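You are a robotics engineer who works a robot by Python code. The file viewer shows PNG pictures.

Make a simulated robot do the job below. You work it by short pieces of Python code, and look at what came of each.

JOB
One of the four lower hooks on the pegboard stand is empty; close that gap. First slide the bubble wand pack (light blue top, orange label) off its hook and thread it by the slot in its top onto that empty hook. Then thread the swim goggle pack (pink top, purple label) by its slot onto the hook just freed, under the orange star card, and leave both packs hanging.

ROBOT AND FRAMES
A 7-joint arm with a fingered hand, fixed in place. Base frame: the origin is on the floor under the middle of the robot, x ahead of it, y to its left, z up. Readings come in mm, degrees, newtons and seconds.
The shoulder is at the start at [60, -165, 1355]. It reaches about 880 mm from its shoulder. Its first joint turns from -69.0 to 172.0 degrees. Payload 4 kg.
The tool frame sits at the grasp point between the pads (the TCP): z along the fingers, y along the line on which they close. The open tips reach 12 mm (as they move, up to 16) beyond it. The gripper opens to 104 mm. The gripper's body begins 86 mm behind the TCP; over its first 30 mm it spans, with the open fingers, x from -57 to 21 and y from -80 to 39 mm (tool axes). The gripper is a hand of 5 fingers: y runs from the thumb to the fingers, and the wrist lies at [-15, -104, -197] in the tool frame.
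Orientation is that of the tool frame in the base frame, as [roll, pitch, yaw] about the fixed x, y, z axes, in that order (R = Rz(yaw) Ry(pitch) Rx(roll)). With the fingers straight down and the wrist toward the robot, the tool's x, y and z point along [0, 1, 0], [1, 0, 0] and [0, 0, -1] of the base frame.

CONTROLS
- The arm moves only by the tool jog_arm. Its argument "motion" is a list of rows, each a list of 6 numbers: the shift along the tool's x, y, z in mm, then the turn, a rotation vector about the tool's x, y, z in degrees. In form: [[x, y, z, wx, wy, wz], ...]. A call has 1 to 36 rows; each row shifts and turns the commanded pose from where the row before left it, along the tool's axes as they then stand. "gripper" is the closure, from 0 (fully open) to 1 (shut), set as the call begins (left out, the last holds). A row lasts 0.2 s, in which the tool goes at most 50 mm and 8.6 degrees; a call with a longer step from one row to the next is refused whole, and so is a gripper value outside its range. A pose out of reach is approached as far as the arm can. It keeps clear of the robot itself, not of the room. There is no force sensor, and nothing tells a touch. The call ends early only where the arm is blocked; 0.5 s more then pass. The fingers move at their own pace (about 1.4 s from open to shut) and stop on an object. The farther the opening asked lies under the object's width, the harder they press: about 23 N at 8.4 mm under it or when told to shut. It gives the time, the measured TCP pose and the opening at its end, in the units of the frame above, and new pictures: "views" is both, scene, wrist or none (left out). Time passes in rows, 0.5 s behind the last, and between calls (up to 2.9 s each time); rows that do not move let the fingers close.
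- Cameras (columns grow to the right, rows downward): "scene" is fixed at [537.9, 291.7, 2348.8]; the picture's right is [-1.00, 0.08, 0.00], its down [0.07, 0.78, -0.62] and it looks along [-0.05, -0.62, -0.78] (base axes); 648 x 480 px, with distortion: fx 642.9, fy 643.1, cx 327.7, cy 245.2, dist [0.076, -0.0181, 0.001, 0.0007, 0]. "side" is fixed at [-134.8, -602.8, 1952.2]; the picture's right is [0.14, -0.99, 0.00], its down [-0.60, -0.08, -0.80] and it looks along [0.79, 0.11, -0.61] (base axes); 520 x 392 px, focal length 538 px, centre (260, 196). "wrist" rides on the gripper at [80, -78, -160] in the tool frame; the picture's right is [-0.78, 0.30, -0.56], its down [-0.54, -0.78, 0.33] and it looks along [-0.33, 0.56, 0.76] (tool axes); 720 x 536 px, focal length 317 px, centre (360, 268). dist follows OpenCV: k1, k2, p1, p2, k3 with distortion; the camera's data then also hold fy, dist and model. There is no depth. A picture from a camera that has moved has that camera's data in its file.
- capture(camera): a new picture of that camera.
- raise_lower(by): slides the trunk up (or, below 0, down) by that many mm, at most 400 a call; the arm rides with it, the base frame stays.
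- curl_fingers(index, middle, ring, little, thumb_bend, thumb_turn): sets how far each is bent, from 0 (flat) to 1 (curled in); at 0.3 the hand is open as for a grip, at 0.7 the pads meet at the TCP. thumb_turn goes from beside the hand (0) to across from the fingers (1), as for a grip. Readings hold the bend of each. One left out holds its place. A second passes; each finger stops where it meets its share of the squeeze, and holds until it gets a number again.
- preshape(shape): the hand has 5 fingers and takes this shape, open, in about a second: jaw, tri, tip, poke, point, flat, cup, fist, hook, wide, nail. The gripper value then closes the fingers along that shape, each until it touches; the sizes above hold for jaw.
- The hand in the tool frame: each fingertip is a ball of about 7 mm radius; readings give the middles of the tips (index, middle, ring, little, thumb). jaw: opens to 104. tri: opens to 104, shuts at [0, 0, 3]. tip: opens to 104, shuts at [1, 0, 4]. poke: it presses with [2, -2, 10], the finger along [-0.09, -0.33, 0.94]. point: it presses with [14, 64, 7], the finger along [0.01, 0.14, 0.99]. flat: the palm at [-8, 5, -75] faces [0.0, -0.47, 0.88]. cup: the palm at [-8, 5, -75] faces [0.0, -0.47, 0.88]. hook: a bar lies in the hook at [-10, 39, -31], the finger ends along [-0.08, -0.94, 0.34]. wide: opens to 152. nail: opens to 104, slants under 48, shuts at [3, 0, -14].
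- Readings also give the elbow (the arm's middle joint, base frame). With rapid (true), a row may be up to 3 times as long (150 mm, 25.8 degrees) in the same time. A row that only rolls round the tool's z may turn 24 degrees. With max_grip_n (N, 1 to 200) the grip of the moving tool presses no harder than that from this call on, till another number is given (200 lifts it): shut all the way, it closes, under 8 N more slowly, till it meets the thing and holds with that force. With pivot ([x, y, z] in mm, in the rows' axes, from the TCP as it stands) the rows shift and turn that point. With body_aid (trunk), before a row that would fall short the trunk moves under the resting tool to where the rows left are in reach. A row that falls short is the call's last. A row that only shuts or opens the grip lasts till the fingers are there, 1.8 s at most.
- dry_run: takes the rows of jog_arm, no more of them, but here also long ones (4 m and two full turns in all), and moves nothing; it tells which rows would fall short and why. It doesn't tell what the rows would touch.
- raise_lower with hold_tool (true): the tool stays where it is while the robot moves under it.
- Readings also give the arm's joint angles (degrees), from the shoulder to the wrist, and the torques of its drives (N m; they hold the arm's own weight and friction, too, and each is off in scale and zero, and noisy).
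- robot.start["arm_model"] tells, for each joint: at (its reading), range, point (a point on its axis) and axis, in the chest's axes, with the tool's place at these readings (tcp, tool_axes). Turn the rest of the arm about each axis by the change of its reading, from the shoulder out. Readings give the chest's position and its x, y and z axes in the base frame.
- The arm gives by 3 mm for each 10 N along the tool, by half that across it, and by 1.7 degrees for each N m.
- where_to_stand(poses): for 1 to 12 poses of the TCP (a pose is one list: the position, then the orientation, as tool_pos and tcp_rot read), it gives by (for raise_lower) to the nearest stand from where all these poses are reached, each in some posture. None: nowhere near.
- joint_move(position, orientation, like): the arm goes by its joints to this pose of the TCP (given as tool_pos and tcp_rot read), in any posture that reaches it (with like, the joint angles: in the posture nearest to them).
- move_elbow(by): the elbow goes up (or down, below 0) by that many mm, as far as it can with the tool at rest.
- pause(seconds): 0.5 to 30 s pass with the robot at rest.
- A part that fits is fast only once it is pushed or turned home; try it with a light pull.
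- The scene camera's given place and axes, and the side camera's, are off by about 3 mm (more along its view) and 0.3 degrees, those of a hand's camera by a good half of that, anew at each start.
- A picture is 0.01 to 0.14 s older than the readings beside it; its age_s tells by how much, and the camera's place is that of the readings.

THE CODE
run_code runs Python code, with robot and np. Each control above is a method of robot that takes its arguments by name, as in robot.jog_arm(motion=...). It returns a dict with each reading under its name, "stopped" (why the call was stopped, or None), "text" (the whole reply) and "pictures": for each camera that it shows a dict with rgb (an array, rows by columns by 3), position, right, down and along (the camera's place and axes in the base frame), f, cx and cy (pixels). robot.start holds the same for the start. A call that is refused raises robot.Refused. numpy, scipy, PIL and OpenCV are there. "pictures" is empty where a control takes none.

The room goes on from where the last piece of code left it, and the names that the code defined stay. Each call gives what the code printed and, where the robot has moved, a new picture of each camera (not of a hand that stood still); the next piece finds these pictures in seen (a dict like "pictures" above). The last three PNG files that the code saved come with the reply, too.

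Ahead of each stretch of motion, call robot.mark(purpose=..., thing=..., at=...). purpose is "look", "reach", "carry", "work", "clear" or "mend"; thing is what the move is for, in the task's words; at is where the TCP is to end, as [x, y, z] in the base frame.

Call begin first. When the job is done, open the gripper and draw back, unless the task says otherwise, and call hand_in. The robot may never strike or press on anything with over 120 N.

Request:
begin()

```text
The code runs in /workdir/runs/start0.
time_s: 0.0
tool_pos: [510.8, -107.9, 1557.2]
tcp_rot: [180.0, -0.2, 90.0]
opening: 103.7
shape: jaw
bend: [0.3, 0.3, 0.3, 0.3, 0.3, 0.97]
fingertips: [[5.8, 58.2, 2.6], [-11.0, 59.0, 3.7], [-28.0, 58.8, -0.2], [-43.4, 56.9, -18.6], [0.4, -58.8, 2.0]]
joint angles: [133.7, 33.6, -80.9, 80.7, -86.6, 103.5, -132.1]
joint torques: [18.72, -2.23, 5.41, -2.05, -0.73, -0.43, 0.14]
elbow: [269.8, -336.2, 1559.4]
trunk travel left (down, up): [-850.0, 60.0]
chest position: [3.2, -3.7, 1354.9]
chest axes: [[1.0, 0.0002, -0.0024], [-0.0002, 1.0, 0.0023], [0.0024, -0.0023, 1.0]]
at 0 s; pictures: scene, wrist, side
```

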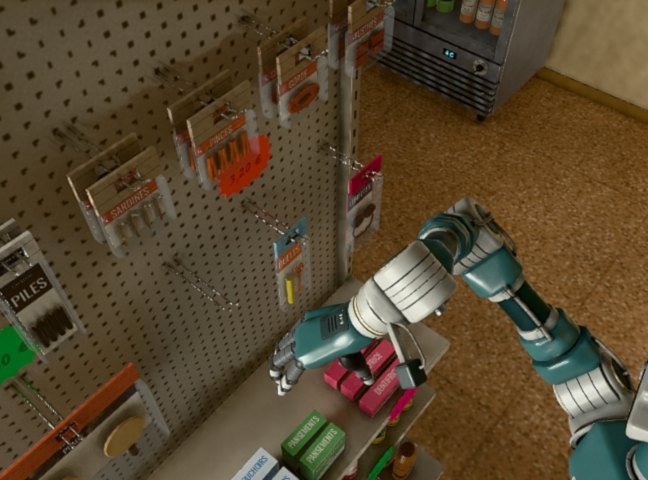

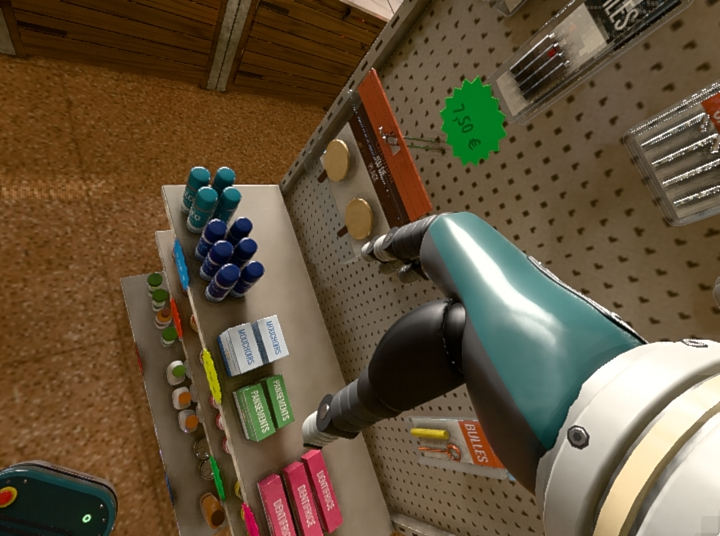

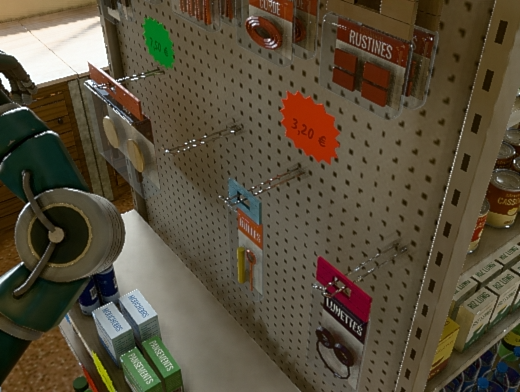

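```python
import numpy as np, cv2
from PIL import Image
S=robot.start
print(S.keys())
for k,p in S['pictures'].items():
    print(k,{a:(b if a!='rgb' else b.shape) for a,b in p.items()})
print(S['arm_model'])
def crop(p,box,scale,name):
    im=Image.fromarray(p['rgb']).crop(box)
    im=im.resize((im.width*scale,im.height*scale),Image.BICUBIC)
    im.save(name)
crop(S['pictures']['scene'],(140,120,420,340),4,'a.png')
crop(S['pictures']['side'],(140,100,440,392),4,'b.png')
crop(S['pictures']['wrist'],(380,380,560,536),5,'c.png')
```

```text
dict_keys(['stopped', 'text', 'time_s', 'tool_pos', 'tcp_rot', 'opening', 'shape', 'bend', 'fingertips', 'joint angles', 'joint torques', 'elbow', 'trunk travel left (down, up)', 'chest position', 'chest axes', 'pictures', 'arm_model'])
scene {'position': array([ 537.9,  291.7, 2348.8]), 'right': array([-0.9965,  0.0836,  0.    ]), 'down': array([ 0.0655,  0.7805, -0.6217]), 'along': array([-0.052 , -0.6196, -0.7832]), 'f': 642.9, 'cx': 327.7, 'cy': 245.2, 'fy': 643.1, 'dist': array([ 0.076 , -0.0181,  0.001 ,  0.0007,  0.    ]), 'model': 'radial', 'age_s': 0.088, 'rgb': (480, 648, 3)}
wrist {'position': array([ 432.9,  -27.9, 1719.9]), 'right': array([ 0.2955, -0.7768,  0.5561]), 'down': array([-0.777 , -0.5341, -0.333 ]), 'along': array([ 0.5557, -0.3336, -0.7615]), 'f': 317.2, 'cx': 360.0, 'cy': 268.0, 'age_s': 0.111, 'rgb': (536, 720, 3)}
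side {'position': array([-134.8, -602.8, 1952.2]), 'right': array([ 0.1387, -0.9903,  0.    ]), 'down': array([-0.6001, -0.0841, -0.7955]), 'along': array([ 0.7878,  0.1104, -0.6059]), 'f': 538.5, 'cx': 260.0, 'cy': 196.0, 'age_s': 0.085, 'rgb': (392, 520, 3)}
{'at': [133.71, 33.63, -80.85, 80.7, -86.58, 103.51, -132.12], 'range': [[-66.0, 170.0], [-23.0, 147.0], [-147.0, 147.0], [2.0, 144.0], [-164.0, 164.0], [-115.0, 115.0], [-172.0, 172.0]], 'point': [[56.8, -91.8, 0.3], [56.8, -161.8, 0.4], [118.1, -218.2, 59.4], [266.7, -333.2, 206.8], [316.3, -272.8, 275.8], [398.4, -115.4, 401.7], [431.7, -115.6, 357.9]], 'axis': [[0.0, -1.0, 0.0023], [0.6927, -0.0017, -0.7213], [0.6005, -0.5525, 0.578], [-0.7474, -0.1308, 0.6514], [0.3776, 0.7231, 0.5784], [-0.5903, 0.6692, -0.4512], [0.6054, -0.0026, -0.7959]], 'slides': [False, False, False, False, False, False, False], 'tcp': [503.8, -101.1, 204.9], 'tool_axes': [[-0.0001, 1.0, -0.0033], [1.0, 0.0001, 0.0045], [0.0045, -0.0033, -1.0]]}
at 0 s; pictures: a.png, b.png, c.png
```

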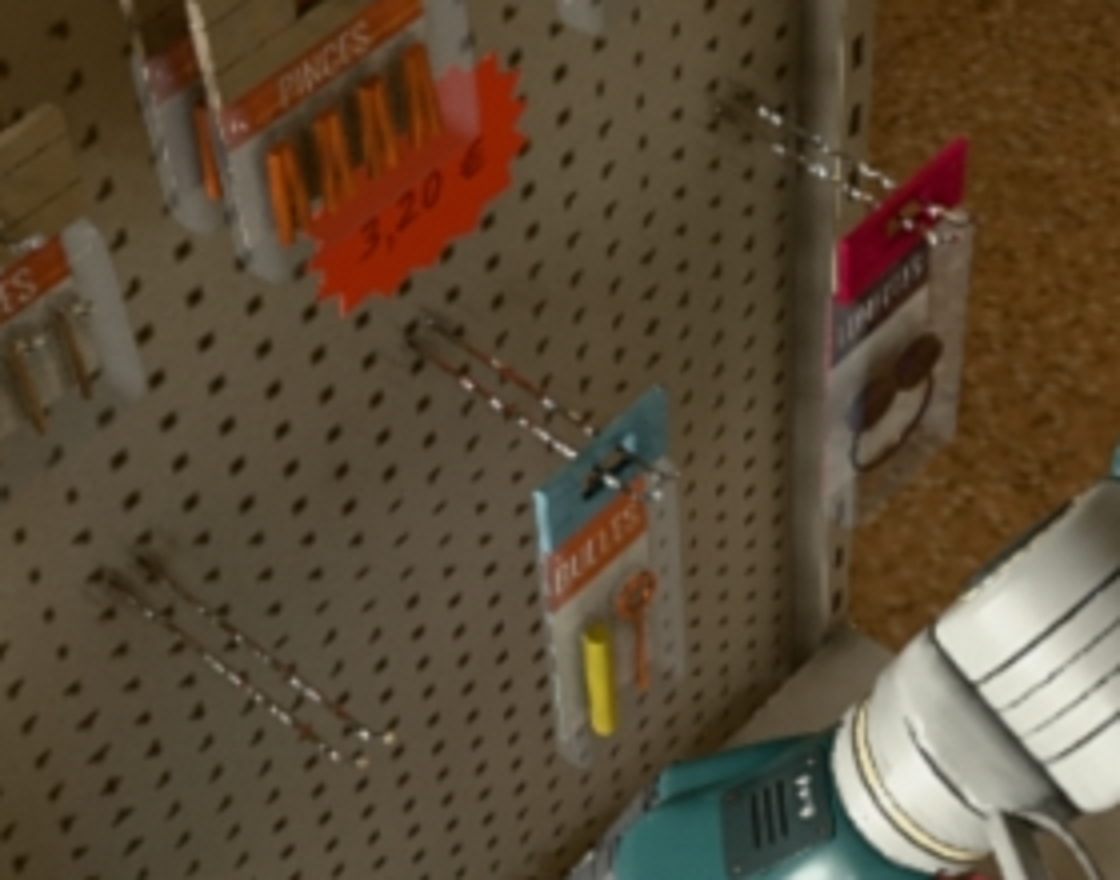

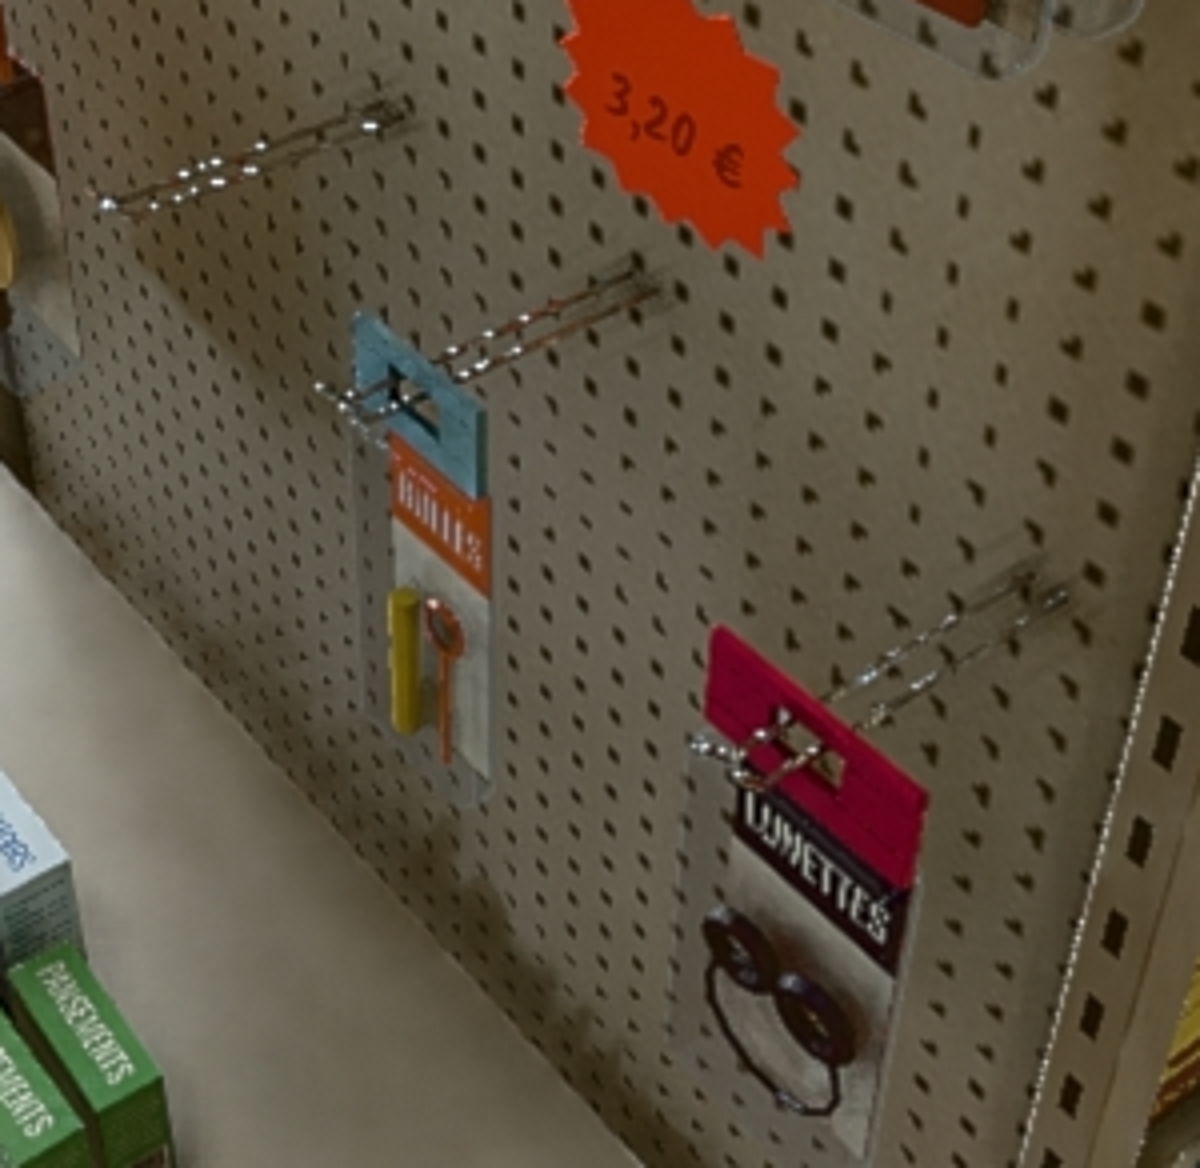

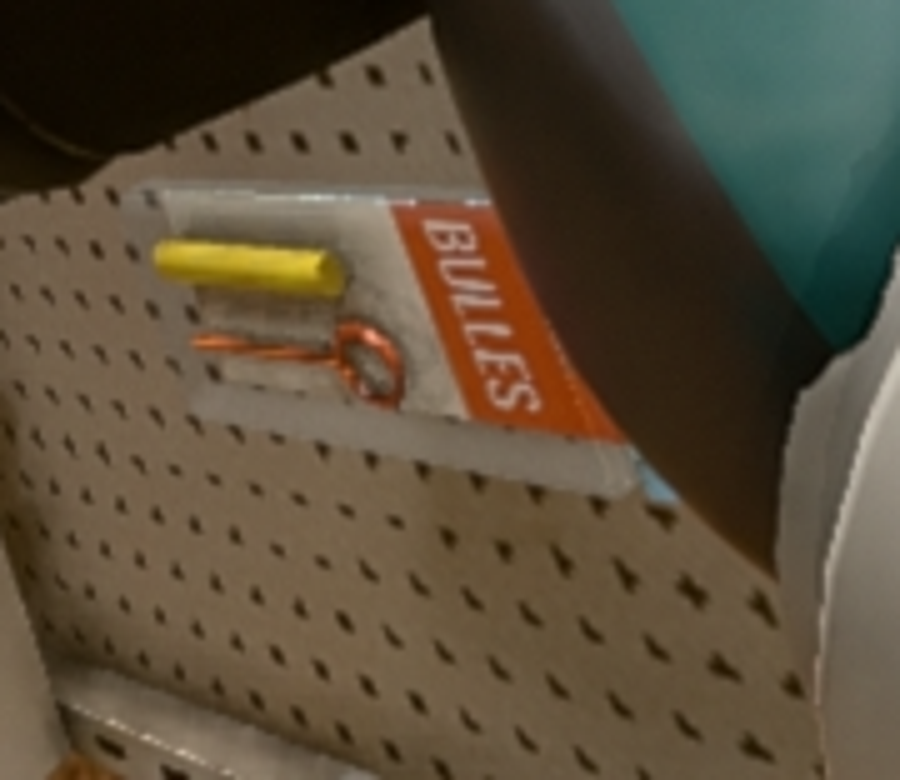

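```python
def cap(cam,n=1):
    ims=[]
    for i in range(n):
        r=robot.capture(camera=cam)
        p=r['pictures'][cam]
        ims.append(p['rgb'].astype(float))
    p=dict(p); p['rgb']=np.clip(np.mean(ims,0),0,255).astype(np.uint8); p['f32']=np.mean(ims,0)
    return p
sc0=cap('scene',8); sd0=cap('side',8); wr0=cap('wrist',4)
def proj(p,X):
    X=np.atleast_2d(np.array(X,float))-p['position']
    x=X@p['right'];y=X@p['down'];z=X@p['along']
    x=x/z;y=y/z
    if 'dist' in p:
        k1,k2,p1,p2,k3=p['dist'];r2=x*x+y*y
        rad=1+k1*r2+k2*r2**2+k3*r2**3
        x,y=x*rad+2*p1*x*y+p2*(r2+2*x*x), y*rad+p1*(r2+2*y*y)+2*p2*x*y
    return np.stack([p['f']*x+p['cx'],p.get('fy',p['f'])*y+p['cy']],-1)
def ray(p,uv):
    u,v=uv
    x=(u-p['cx'])/p['f'];y=(v-p['cy'])/p.get('fy',p['f'])
    if 'dist' in p:
        K=np.array([[p['f'],0,p['cx']],[0,p['fy'],p['cy']],[0,0,1]])
        x,y=cv2.undistortPoints(np.array([[[u,v]]],float),K,np.array(p['dist']))[0,0]
    d=x*p['right']+y*p['down']+p['along']
    return p['position'],d/np.linalg.norm(d)
def tri(*obs):
    A=np.zeros((3,3));b=np.zeros(3);rs=[]
    for p,uv in obs:
        o,d=ray(p,uv);M=np.eye(3)-np.outer(d,d);A+=M;b+=M@o;rs.append((o,M))
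    X=np.linalg.solve(A,b)
    return X,[float(np.linalg.norm(M@(X-o))) for o,M in rs]
from PIL import ImageDraw
def zoom(p,box,scale,name=None,pts=None,gain=1.0,grid=10,lines=None):
    a=np.clip(p.get('f32',p['rgb']).astype(float)*gain,0,255).astype(np.uint8)
    im=Image.fromarray(a).crop(box)
    im=im.resize((im.width*scale,im.height*scale),Image.LANCZOS)
    d=ImageDraw.Draw(im)
    T=lambda u,v:((u-box[0]+0.5)*scale,(v-box[1]+0.5)*scale)
    if grid:
        for u in range((box[0]//grid+1)*grid,box[2],grid):
            x,_=T(u,0); d.line([(x,0),(x,8)],fill=(255,255,0)); d.text((x+2,8),str(u),fill=(255,255,0))
        for v in range((box[1]//grid+1)*grid,box[3],grid):
            _,y=T(0,v); d.line([(0,y),(8,y)],fill=(255,255,0)); d.text((10,y-5),str(v),fill=(255,255,0))
    if pts is not None:
        for u,v in pts:
            x,y=T(u,v); d.ellipse([x-3,y-3,x+3,y+3],outline=(0,255,0))
    if lines is not None:
        for L in lines:
            d.line([T(*q) for q in L],fill=(0,255,255),width=1)
    if name: im.save(name)
    return im
zoom(sc0,(230,185,330,320),9,'a.png',gain=1.5)
zoom(sd0,(205,155,315,305),8,'b.png',gain=1.5)
zoom(sc0,(150,240,260,325),10,'c.png',gain=1.5)
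```

```text
at 0 s; pictures: a.png, b.png, c.png
```

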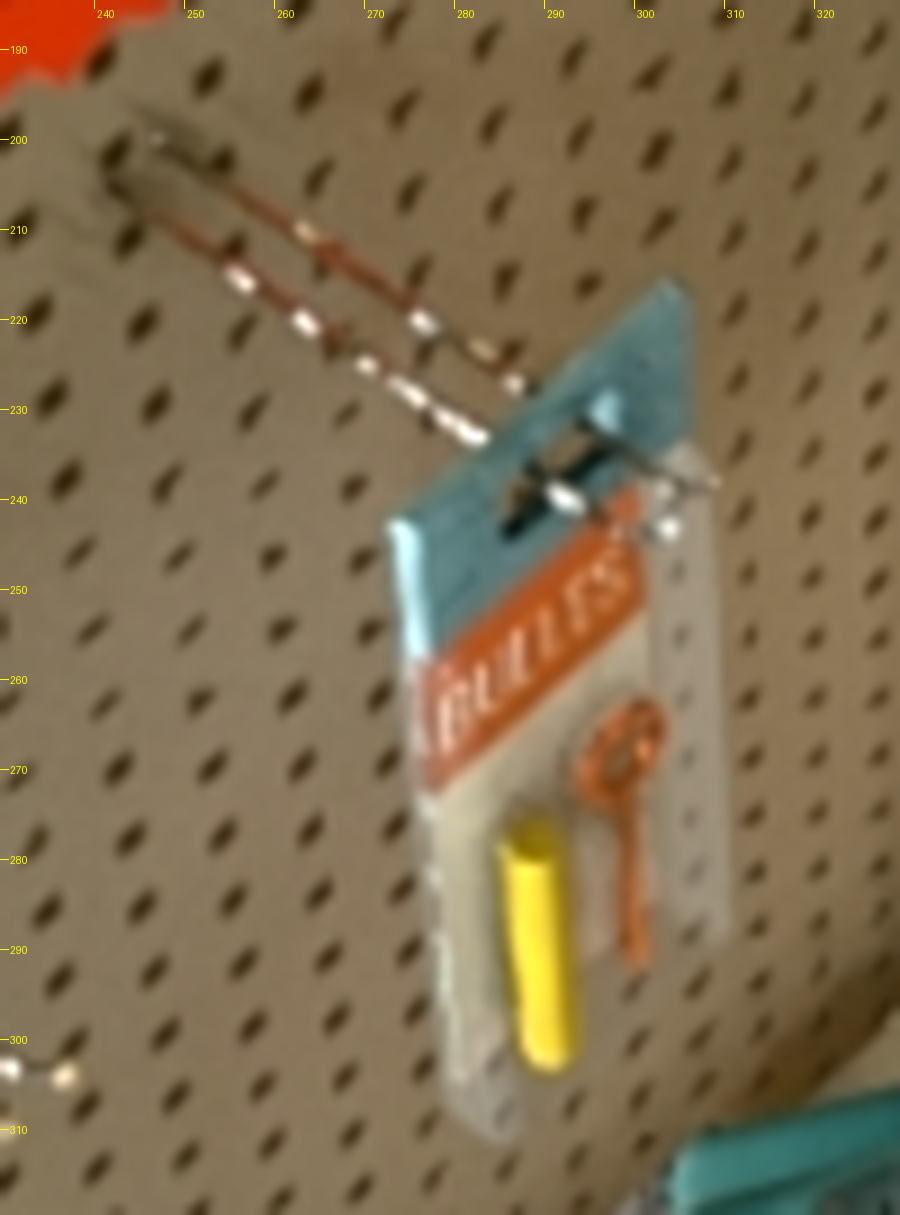

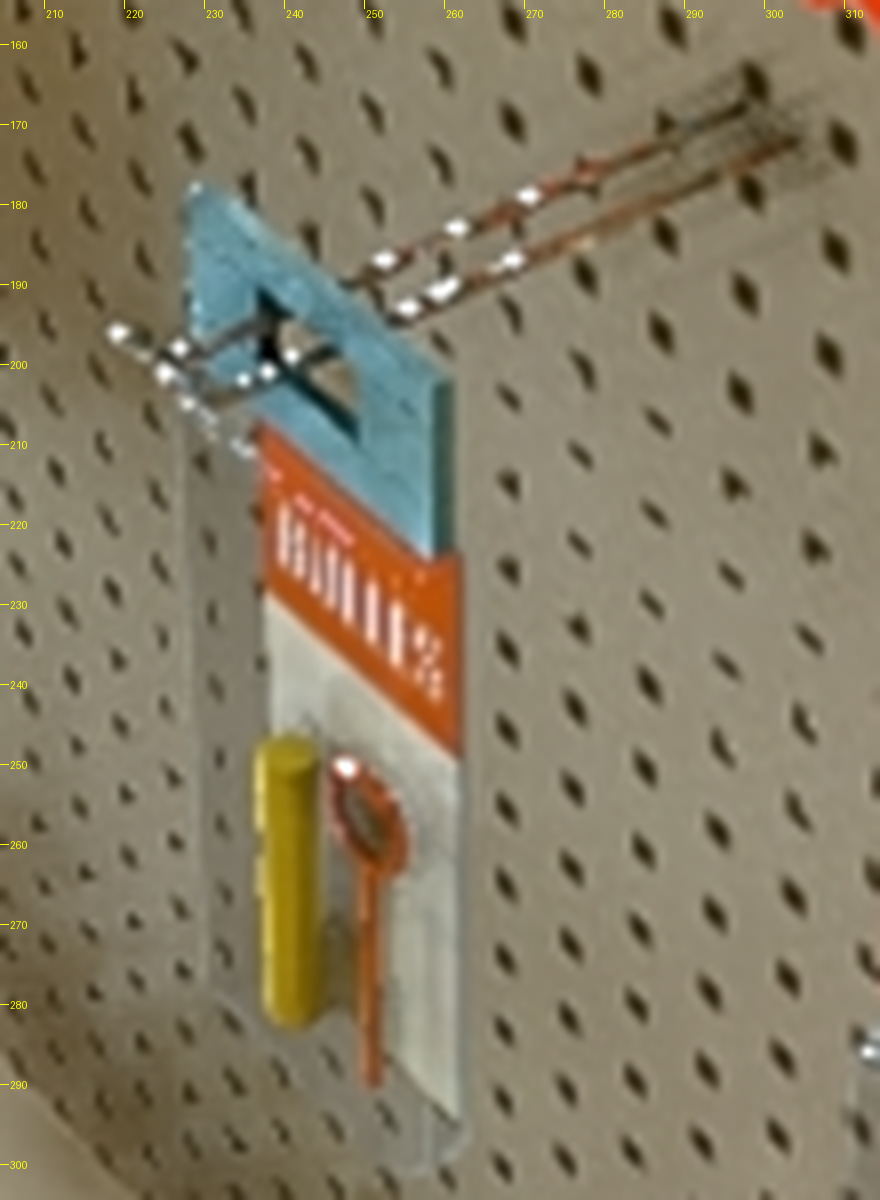

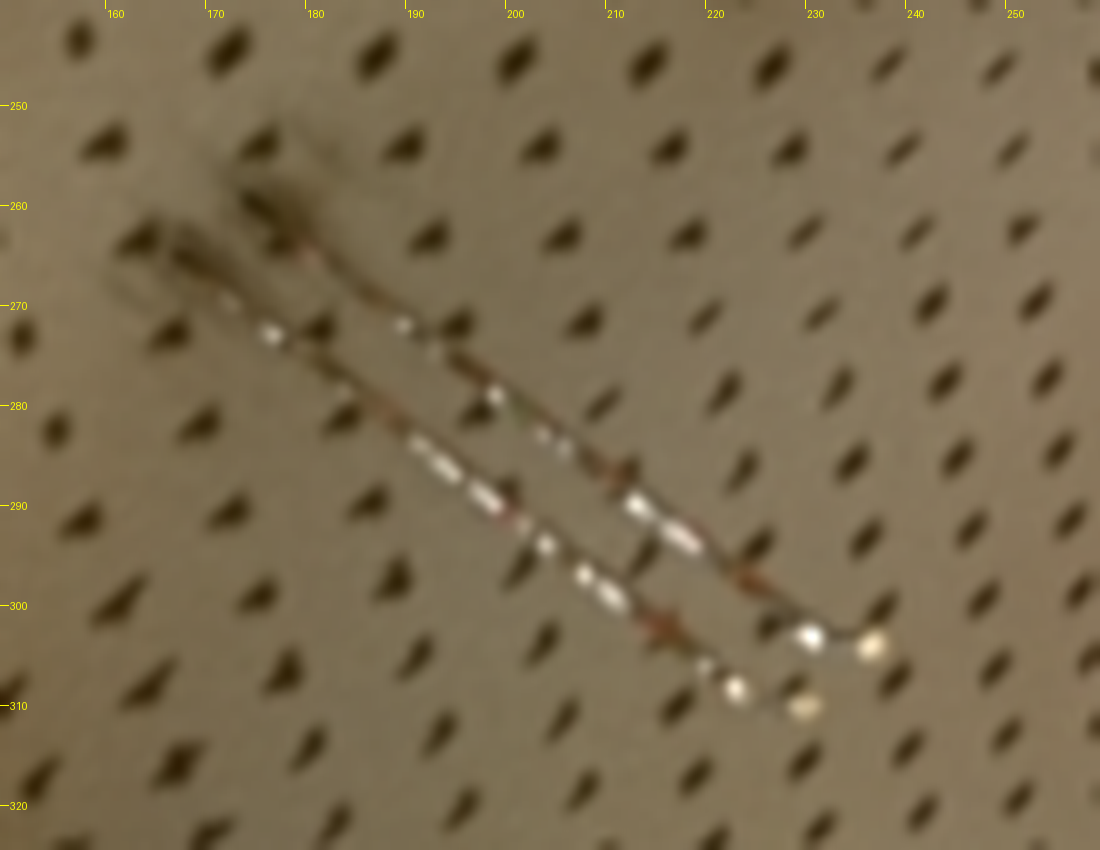

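```python
zoom(sc0,(310,130,400,260),9,'a.png',gain=1.5)
zoom(sd0,(300,230,420,392),7,'b.png',gain=1.5)
zoom(sd0,(150,110,260,170),10,'c.png',gain=1.5)
```

```text
at 0 s; pictures: a.png, b.png, c.png
```

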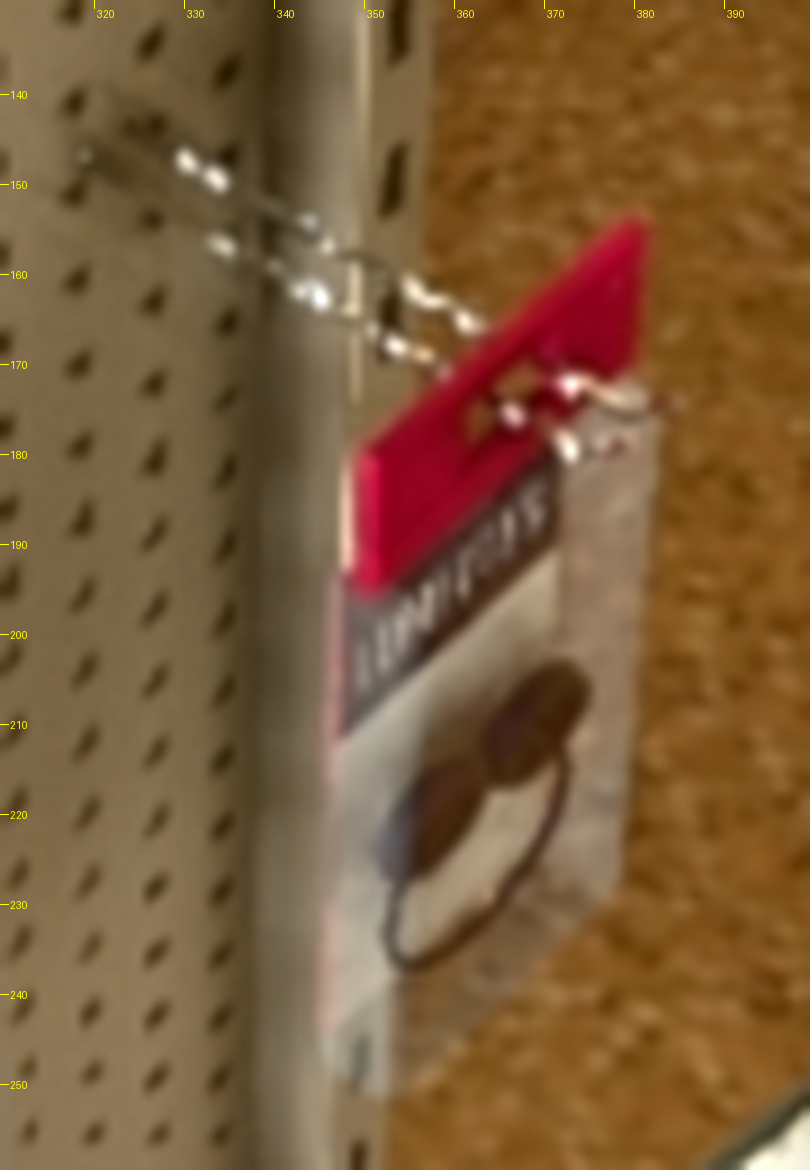

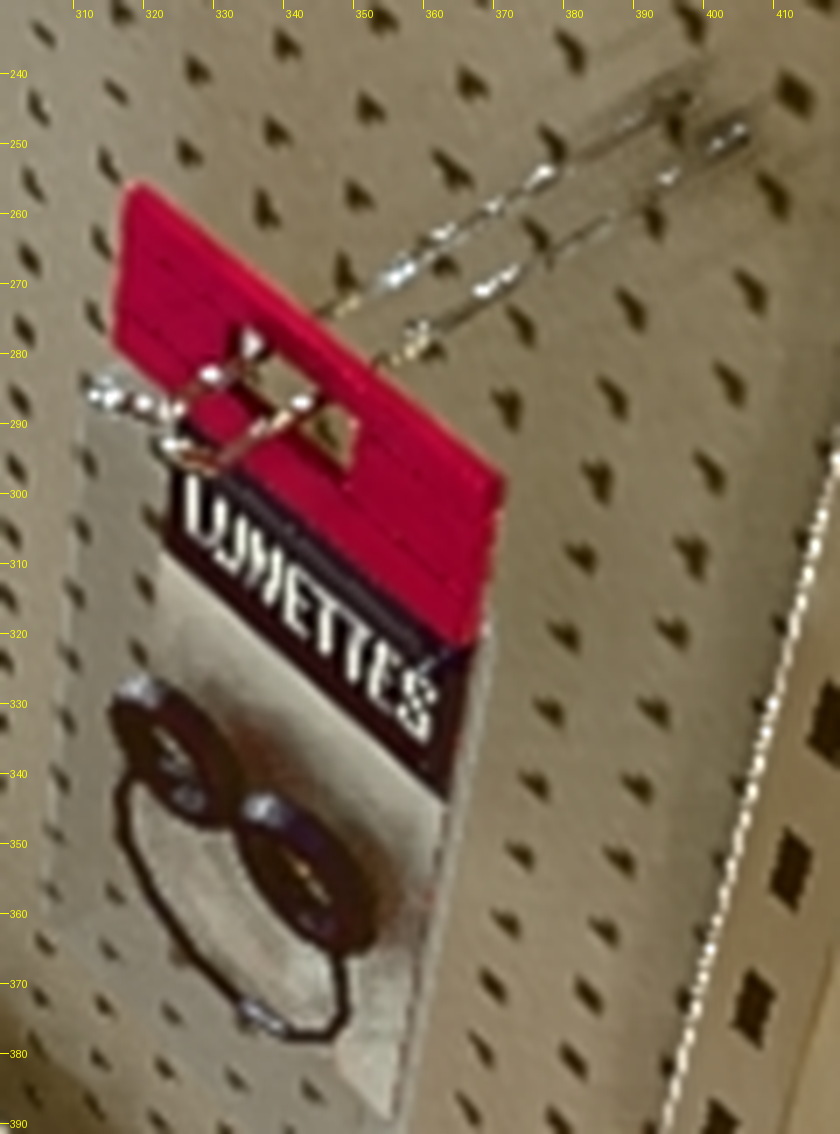

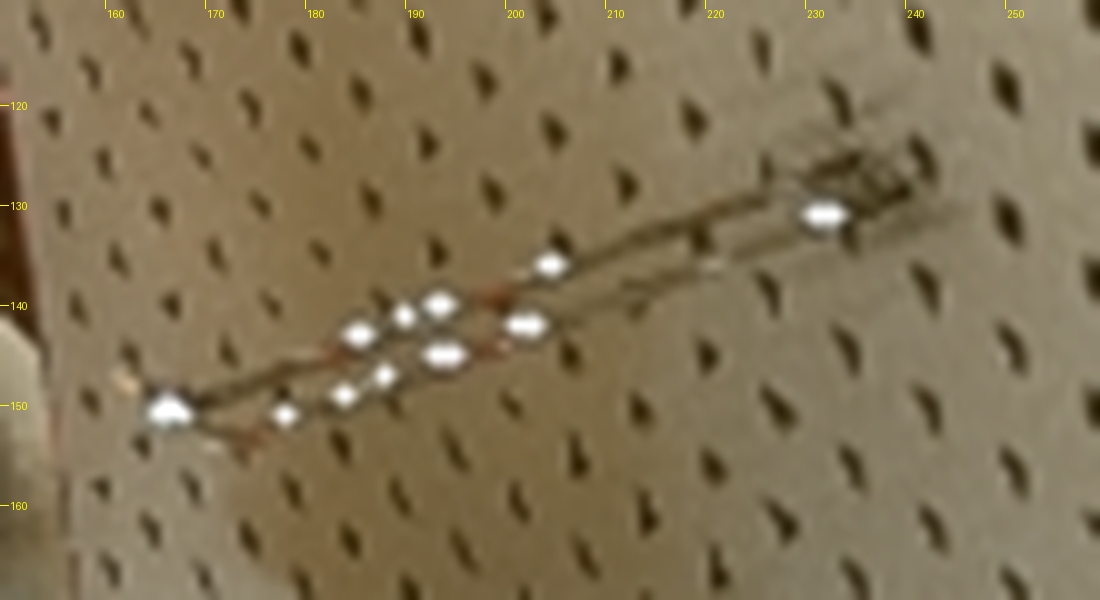

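```python
np.set_printoptions(precision=1,suppress=True,linewidth=150)
P={
'E_Lb':((167,264.5),(235.5,125)),'E_Lk':((224,309),(167.5,150.5)),'E_Lt':((230,310),(162,147.5)),
'E_Rb':((174.5,259.5),(240,128.5)),'E_Rk':((231.5,303.5),(173,153.7)),'E_Rt':((236.7,304),(166.5,150.5)),
'B_Lb':((241.5,205),(298.5,167.5)),'B_Lt':((303.7,243.2),(219.2,196)),
'B_Rb':((247,200),(304.5,172)),'B_Rt':((308.5,238),(225,201)),
'Bp_TL':((274.5,242.5),(228,178.5)),'Bp_TR':((306,216.5),(258.5,202)),
'Bp_hR':((306.5,233),(258.5,224.5)),
'Bp_yt':((288.5,278),(240.3,249)),'Bp_yb':((290,302),(241,281)),
'Bp_ring':((298.5,268.5),(250.5,256.5)),'Bp_wb':((300.3,292),(251,290)),
'G_Lb':((319,147),(398,243)),'G_Rb':((324,143),(406,248)),
'G_Lt':((378.3,179),(314.5,286)),'G_Rt':((383.3,174.5),(323.5,293)),
'Gp_TL':((350.5,180),(317.5,256.5)),'Gp_TR':((382,154.5),(369.5,299)),
'Gp_hL':((350.5,195.5),(315.5,279)),'Gp_hR':((380,170),(365,322.5)),
}
X={}
for k,(a,b) in P.items():
    X[k],e=tri((sc0,a),(sd0,b)); print(k,X[k],np.round(e,1))
```

```text
E_Lb [ 768.9 -425.2 1422.8] [3.7 3.7]
E_Lk [ 664.7 -319.4 1422.3] [1.4 1.4]
E_Lt [ 654.5 -311.6 1432.8] [3.4 3.4]
E_Rb [ 756.6 -436.  1422.6] [4.1 4.1]
E_Rk [ 653.3 -331.4 1422.2] [3.3 3.3]
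E_Rt [ 643.6 -322.7 1433.8] [4.1 4.1]
B_Lb [ 636.5 -558.7 1423.5] [4.7 4.7]
B_Lt [ 522.5 -442.9 1436.1] [4. 4.]
B_Rb [ 625.5 -570.4 1423.2] [4.1 4.1]
B_Rt [ 512.7 -454.4 1435.3] [3.5 3.5]
Bp_TL [ 574.6 -448.3 1435. ] [2.5 2.5]
Bp_TR [ 514.4 -506.4 1436.9] [4.2 4.2]
Bp_hR [ 515.2 -505.7 1389.9] [4.9 4.9]
Bp_yt [ 555.7 -468.  1295.6] [3.7 3.7]
Bp_yb [ 557.2 -466.5 1211.8] [4.5 4.5]
Bp_ring [ 534.9 -488.8 1298.7] [4.7 4.7]
Bp_wb [ 534.3 -488.6 1214.6] [5. 5.]
G_Lb [ 473.9 -719.2 1414. ] [4.8 4.8]
G_Rb [ 462.6 -729.5 1415.4] [5.1 5.1]
G_Lt [ 363.2 -603.4 1424.1] [3.3 3.3]
G_Rt [ 351.7 -615.4 1424.3] [3.8 3.8]
Gp_TL [ 418.9 -604.3 1425.2] [3.2 3.2]
Gp_TR [ 347.2 -673.5 1425.5] [5.1 5.1]
Gp_hL [ 418.  -604.  1380.6] [3.7 3.7]
Gp_hR [ 347.9 -673.8 1379.3] [4.3 4.3]
at 0 s; pictures: none, as the robot has not moved
```

```python
th=np.radians(44.9)
U=np.array([np.cos(th),np.sin(th),0]); N=np.array([-np.sin(th),np.cos(th),0]); Z=np.array([0,0,1.])
O=np.array([631,-564.5,0.])
def B(u,n,z): return O+u*U+n*N+z*Z
def toB(X): X=np.array(X)-O; return np.stack([X@U,X@N,X@Z],-1)
for k in X: print(k,toB(X[k]))
def rect(p,n,ur,zr,s=1.5,gain=1.4):
    us=np.arange(ur[1],ur[0],-1/s); zs=np.arange(zr[1],zr[0],-1/s)
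    uu,zz=np.meshgrid(us,zs)
    W=O+uu[...,None]*U+n*N+zz[...,None]*Z
    uv=proj(p,W.reshape(-1,3)).reshape(*uu.shape,2).astype(np.float32)
    dep=(W-p['position'])@p['along']
    uv[dep<10]=-100
    im=cv2.remap(p.get('f32',p['rgb']).astype(np.float32),uv[...,0],uv[...,1],cv2.INTER_CUBIC)
    return np.clip(im*gain,0,255).astype(np.uint8)
for p,nm in((sc0,'a'),(sd0,'b'),(wr0,'c')):
    Image.fromarray(rect(p,0,(-350,650),(950,1750),s=1.2)).save(nm+'.png')
```

```text
E_Lb [ 196.     1.3 1422.8]
E_Lk [ 196.9  149.8 1422.3]
E_Lt [ 195.2  162.5 1432.8]
E_Rb [ 179.7    2.4 1422.6]
E_Rk [ 180.4  149.4 1422.2]
E_Rt [ 179.7  162.4 1433.8]
B_Lb [   8.     0.2 1423.5]
B_Lt [   9.   162.7 1436.1]
B_Rb [  -8.    -0.3 1423.2]
B_Rt [  -6.1  161.5 1435.3]
Bp_TL [  42.1  122.2 1435. ]
Bp_TR [ -41.6  123.5 1436.9]
Bp_hR [ -40.5  123.4 1389.9]
Bp_yt [  14.8  121.6 1295.6]
Bp_yb [  16.9  121.5 1211.8]
Bp_ring [ -14.6  121.5 1298.7]
Bp_wb [ -14.9  122.  1214.6]
G_Lb [-220.4    1.3 1414. ]
G_Rb [-235.7    2.  1415.4]
G_Lt [-217.2  161.5 1424.1]
G_Rt [-233.8  161.  1424.3]
Gp_TL [-178.4  121.5 1425.2]
Gp_TR [-278.   123.1 1425.5]
Gp_hL [-178.8  122.4 1380.6]
Gp_hR [-277.6  122.4 1379.3]
at 0 s; pictures: a.png, b.png, c.png
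```

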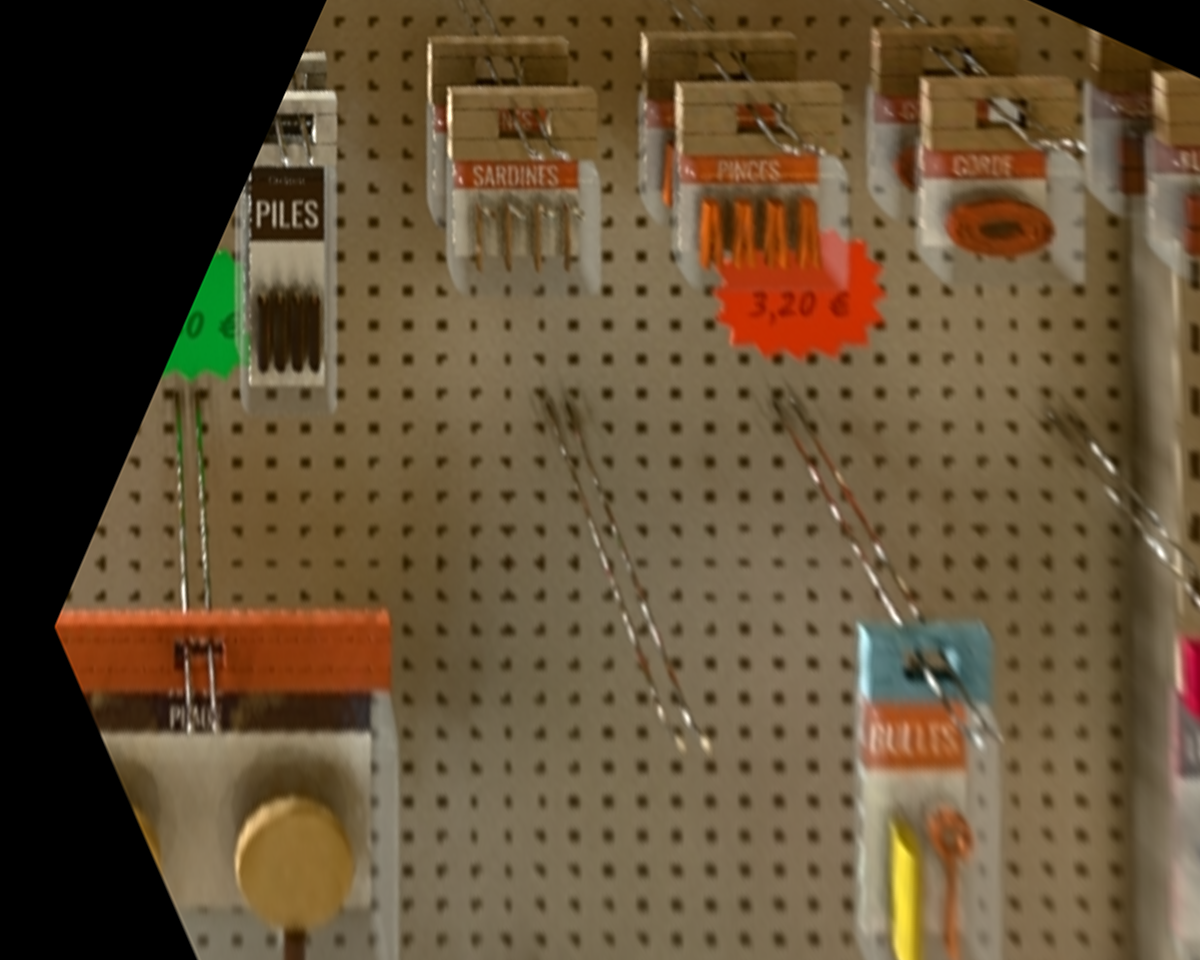

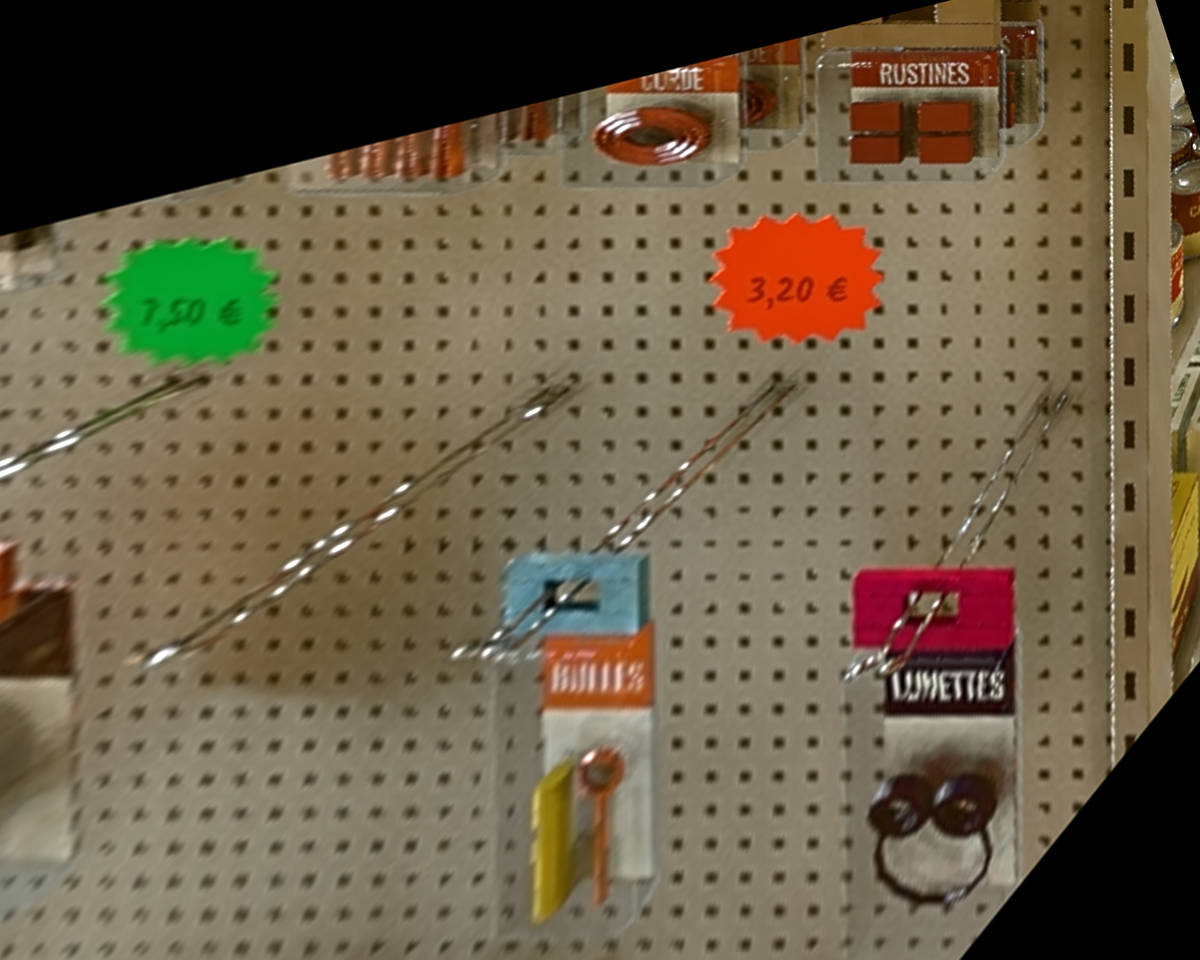

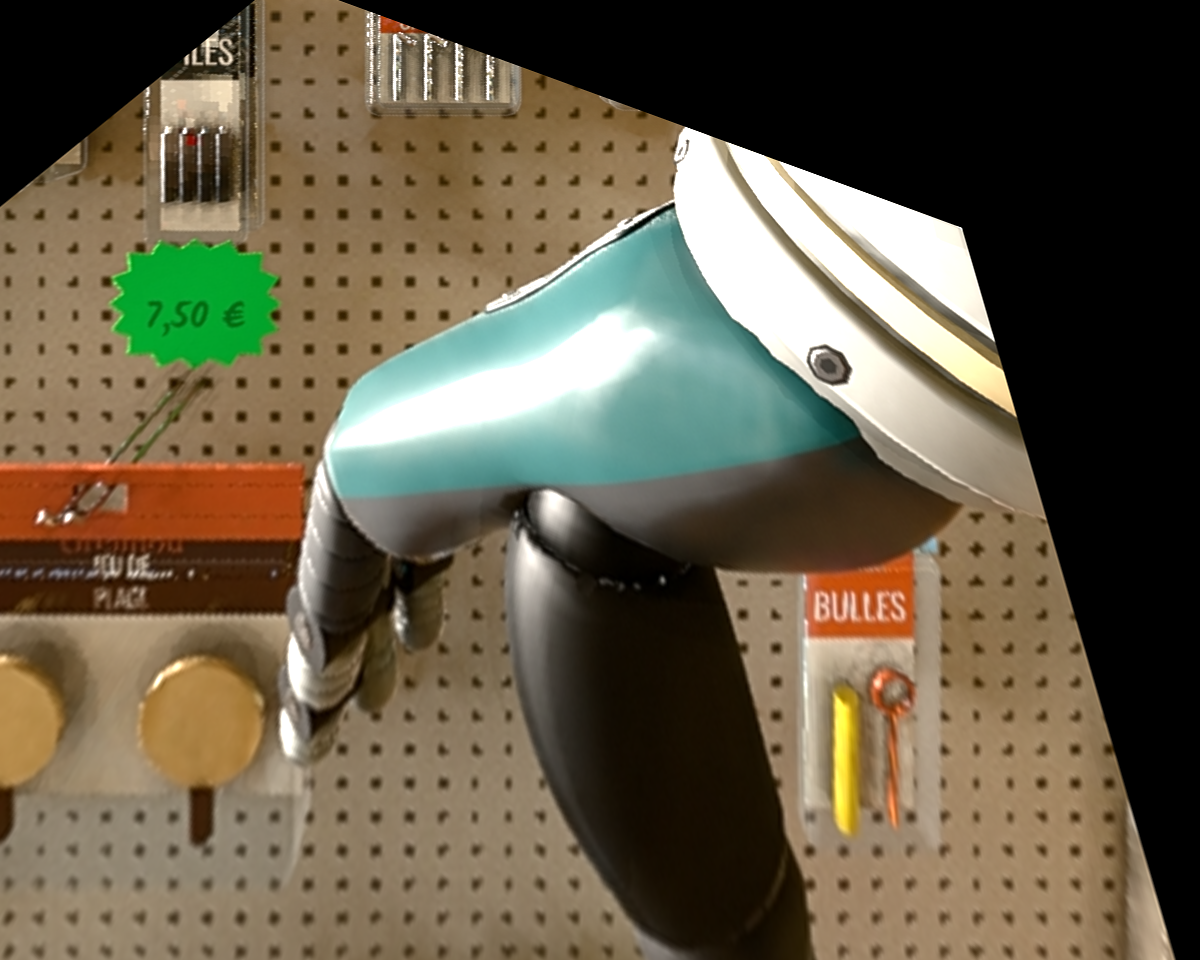

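```python
from scipy import ndimage as ndi
from scipy.optimize import least_squares
from scipy.spatial.transform import Rotation as Rot
def holes(p,ur=(-290,650),zr=(950,1750),s=1.5,n=0):
    im=rect(p,n,ur,zr,s=s,gain=1.0).astype(float)
    g=im.mean(2)
    bg=ndi.median_filter(g[::3,::3],9); bg=cv2.resize(bg,(g.shape[1],g.shape[0]))
    d=np.clip(1-g/np.maximum(bg,5),-1,1)
    ds=ndi.gaussian_filter(d,2.5*s)
    mx=(ds==ndi.maximum_filter(ds,int(18*s)))&(ds>0.12)
    out=[];R=int(8*s);R2=int(13*s)
    yy,xx=np.mgrid[-R2:R2+1,-R2:R2+1];rr=np.hypot(xx,yy)
    for y,x in zip(*np.nonzero(mx)):
        if y<R2 or x<R2 or y>=g.shape[0]-R2 or x>=g.shape[1]-R2: continue
        w=d[y-R2:y+R2+1,x-R2:x+R2+1]
        ring=w[(rr>R+1)&(rr<=R2)]
        if np.abs(ring).max()>0.22 or bg[y,x]<25: continue
        c=im[y-R2:y+R2+1,x-R2:x+R2+1][(rr>R+1)&(rr<=R2)].mean(0)
        if not(c[0]>c[1]>c[2] and c[0]/c[1]<1.45): continue
        ww=np.clip(w-0.08,0,1)*(rr<=R)
        cx=x+(ww*xx).sum()/ww.sum();cy=y+(ww*yy).sum()/ww.sum()
        out.append((ur[1]-cx/s,zr[1]-cy/s))
    out=np.array(out)
    uv=proj(p,np.array([B(a,n,b) for a,b in out]))
    return out,uv
H={}
for nm,p in(('sc',sc0),('sd',sd0),('wr',wr0)):
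    H[nm]=holes(p); print(nm,len(H[nm][0]))
    o=H[nm][0]
    best=[]
    for ax,ref in((0,150),(1,1350)):
        ps=np.arange(27,29.5,0.01); a=np.array([np.exp(2j*np.pi*(o[:,ax]-ref)/q).mean() for q in ps]);i=np.abs(a).argmax()
        best.append((ps[i],ref+np.angle(a[i])/2/np.pi*ps[i],np.abs(a[i])))
    print(np.round(best,2).tolist()); H[nm]=H[nm]+(best,)
```

```text
sc 432
[[28.12, 142.73, 0.97], [28.36, 1337.61, 0.97]]
sd 497
[[27.97, 142.36, 0.96], [27.84, 1352.07, 0.93]]
wr 263
[[27.84, 142.88, 0.96], [27.87, 1348.28, 0.97]]
at 0 s; pictures: none, as the robot has not moved
```

```python
def adj(p,d):
    q=dict(p); R=Rot.from_rotvec(np.radians(d[3:6])).as_matrix()
    q['position']=p['position']+d[:3]
    for k in('right','down','along'): q[k]=R@p[k]
    return q
def orth(p):
    M=np.stack([p['right'],p['down'],p['along']],1); u,_,vt=np.linalg.svd(M); M=u@vt
    q=dict(p); q['right'],q['down'],q['along']=M.T; return q
sc0,sd0,wr0=orth(sc0),orth(sd0),orth(wr0)
G={}
for nm in H:
    o,uv,best=H[nm]
    ij=np.stack([(o[:,a]-best[a][1])/best[a][0] for a in(0,1)],1)
    ok=np.abs(ij-np.round(ij)).max(1)<0.2
    G[nm]=(np.round(ij[ok]),uv[ok])
def gridpts(b,ij):
    t=np.radians(b[3]);Uu=np.array([np.cos(t),np.sin(t),0])
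    return B(b[0],b[1],b[2])+np.outer(ij[:,0]*b[4],Uu)+np.outer(ij[:,1]*b[5],Z)
cams0={'sc':sc0,'sd':sd0,'wr':wr0}
sig={'sc':(3,0.3),'sd':(3,0.3),'wr':(1.7,0.17)}
def res(x):
    r=[]
    for i,nm in enumerate(('sc','sd','wr')):
        d=x[6+6*i:12+6*i];q=adj(cams0[nm],d)
        r.append(((proj(q,gridpts(x,G[nm][0]))-G[nm][1])/0.35).ravel())
        r.append(d[:3]/sig[nm][0]); r.append(d[3:]/sig[nm][1])
    r.append([(x[4]-x[5])/0.05])
    return np.concatenate(r)
x0=np.r_[142.5,0,1348,44.9,27.9,27.9,np.zeros(18)]
f=least_squares(res,x0,loss='soft_l1',f_scale=2)
np.set_printoptions(precision=2)
print(f.x[:6]);print(f.x[6:].reshape(3,6))
cov=np.linalg.inv(f.jac.T@f.jac);print(np.sqrt(np.diag(cov))[:6])
DC={nm:f.x[6+6*i:12+6*i] for i,nm in enumerate(('sc','sd','wr'))}
for nm in DC: print(nm,np.std(proj(adj(cams0[nm],DC[nm]),gridpts(f.x,G[nm][0]))-G[nm][1],0))
bx=f.x[:6].copy()
sc,sd,wr=[adj(cams0[n],DC[n]) for n in('sc','sd','wr')]
for k,(a,b) in P.items():
    X[k],e=tri((sc,a),(sd,b)); print(k,toB(X[k]),np.round(e,1))
```

```text
[ 143.19   -1.61 1348.75   45.03   27.93   27.94]
[[ 0.41 -2.36 -0.5  -0.24 -0.13  0.02]
 [-1.01 -1.48 -2.    0.13 -0.   -0.06]
 [ 0.19  1.24  0.79 -0.09 -0.03  0.02]]
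[1.78 2.18 2.2  0.11 0.09 0.09]
sc [0.3  0.33]
sd [0.25 0.34]
wr [0.34 0.44]
E_Lb [ 194.09   -1.93 1423.59] [0.1 0.1]
E_Lk [ 194.83  146.79 1423.22] [2.2 2.2]
E_Lt [ 193.09  159.47 1433.65] [0.1 0.1]
E_Rb [ 177.78   -0.86 1423.38] [0.2 0.2]
E_Rk [ 178.3   146.32 1423.1 ] [0.4 0.4]
E_Rt [ 177.58  159.32 1434.59] [0.5 0.5]
B_Lb [   6.09   -3.1  1424.13] [0.6 0.6]
B_Lt [   6.96  159.7  1436.83] [0.2 0.2]
B_Rb [  -9.94   -3.6  1423.91] [0.1 0.1]
B_Rt [  -8.12  158.46 1436.07] [0.4 0.4]
Bp_TL [  40.06  119.12 1435.76] [1.4 1.4]
Bp_TR [ -43.62  120.42 1437.66] [0.3 0.3]
Bp_hR [ -42.56  120.37 1390.78] [0.9 0.9]
Bp_yt [  12.68  118.53 1296.83] [0.5 0.5]
Bp_yb [  14.74  118.53 1213.37] [0.1 0.1]
Bp_ring [ -16.69  118.45 1299.89] [0.5 0.5]
Bp_wb [ -17.04  118.97 1216.15] [0.5 0.5]
G_Lb [-222.4    -1.99 1414.56] [0.3 0.3]
G_Rb [-237.66   -1.28 1415.96] [0.6 0.6]
G_Lt [-219.19  158.6  1424.97] [0.8 0.8]
G_Rt [-235.76  158.15 1425.14] [0.4 0.4]
Gp_TL [-180.36  118.54 1425.96] [0.9 0.9]
Gp_TR [-279.94  120.2  1426.2 ] [0.8 0.8]
Gp_hL [-180.76  119.42 1381.56] [0.6 0.6]
Gp_hR [-279.59  119.53 1380.29] [0.2 0.2]
at 0 s; pictures: none, as the robot has not moved
```

```python
O=B(-1.8,-1.9,0); th=np.radians(45.03)
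U=np.array([np.cos(th),np.sin(th),0]); N=np.array([-np.sin(th),np.cos(th),0])
for k in X: print(k,toB(X[k]))
def rectg(p,n,ur,zr,s,gain=1.5,step=10):
    im=Image.fromarray(rect(p,n,ur,zr,s=s,gain=gain)); d=ImageDraw.Draw(im)
    for u in range(int(np.ceil(ur[0]/step))*step,int(ur[1]),step):
        x=(ur[1]-u)*s; d.line([(x,0),(x,8)],fill=(255,255,0)); d.line([(x,im.height-8),(x,im.height)],fill=(255,255,0))
        if u%(2*step)==0: d.text((x-6,10),str(u),fill=(255,255,0))
    for z in range(int(np.ceil(zr[0]/step))*step,int(zr[1]),step):
        y=(zr[1]-z)*s; d.line([(0,y),(8,y)],fill=(255,255,0)); d.text((10,y-5),str(z),fill=(255,255,0))
    return im
def hcat(ims,name):
    W=sum(i.width for i in ims);Hh=max(i.height for i in ims);o=Image.new('RGB',(W,Hh));x=0
    for i in ims:o.paste(i,(x,0));x+=i.width
    o.save(name)
hcat([rectg(p,122,(-65,65),(1160,1460),3.5) for p in(sc,sd,wr)],'a.png')
hcat([rectg(p,122,(-305,-150),(1160,1460),3.5) for p in(sc,sd)],'b.png')
```

```text
E_Lb [ 195.89   -0.48 1423.59]
E_Lk [ 196.97  148.25 1423.22]
E_Lt [ 195.25  160.93 1433.65]
E_Rb [ 179.58    0.63 1423.38]
E_Rk [ 180.43  147.81 1423.1 ]
E_Rt [ 179.75  160.81 1434.59]
B_Lb [   7.89   -1.22 1424.13]
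B_Lt [   9.13  161.58 1436.83]
B_Rb [  -8.15   -1.68 1423.91]
B_Rt [  -5.95  160.38 1436.07]
Bp_TL [  42.13  120.93 1435.76]
Bp_TR [ -41.54  122.42 1437.66]
Bp_hR [ -40.48  122.37 1390.78]
Bp_yt [  14.75  120.4  1296.83]
Bp_yb [  16.82  120.39 1213.37]
Bp_ring [ -14.61  120.38 1299.89]
Bp_wb [ -14.96  120.9  1216.15]
G_Lb [-220.6     0.41 1414.56]
G_Rb [-235.86    1.15 1415.96]
G_Lt [-217.02  161.   1424.97]
G_Rt [-233.6   160.58 1425.14]
Gp_TL [-178.29  120.85 1425.96]
Gp_TR [-277.86  122.73 1426.2 ]
Gp_hL [-178.68  121.72 1381.56]
Gp_hR [-277.51  122.06 1380.29]
at 0 s; pictures: a.png, b.png
```

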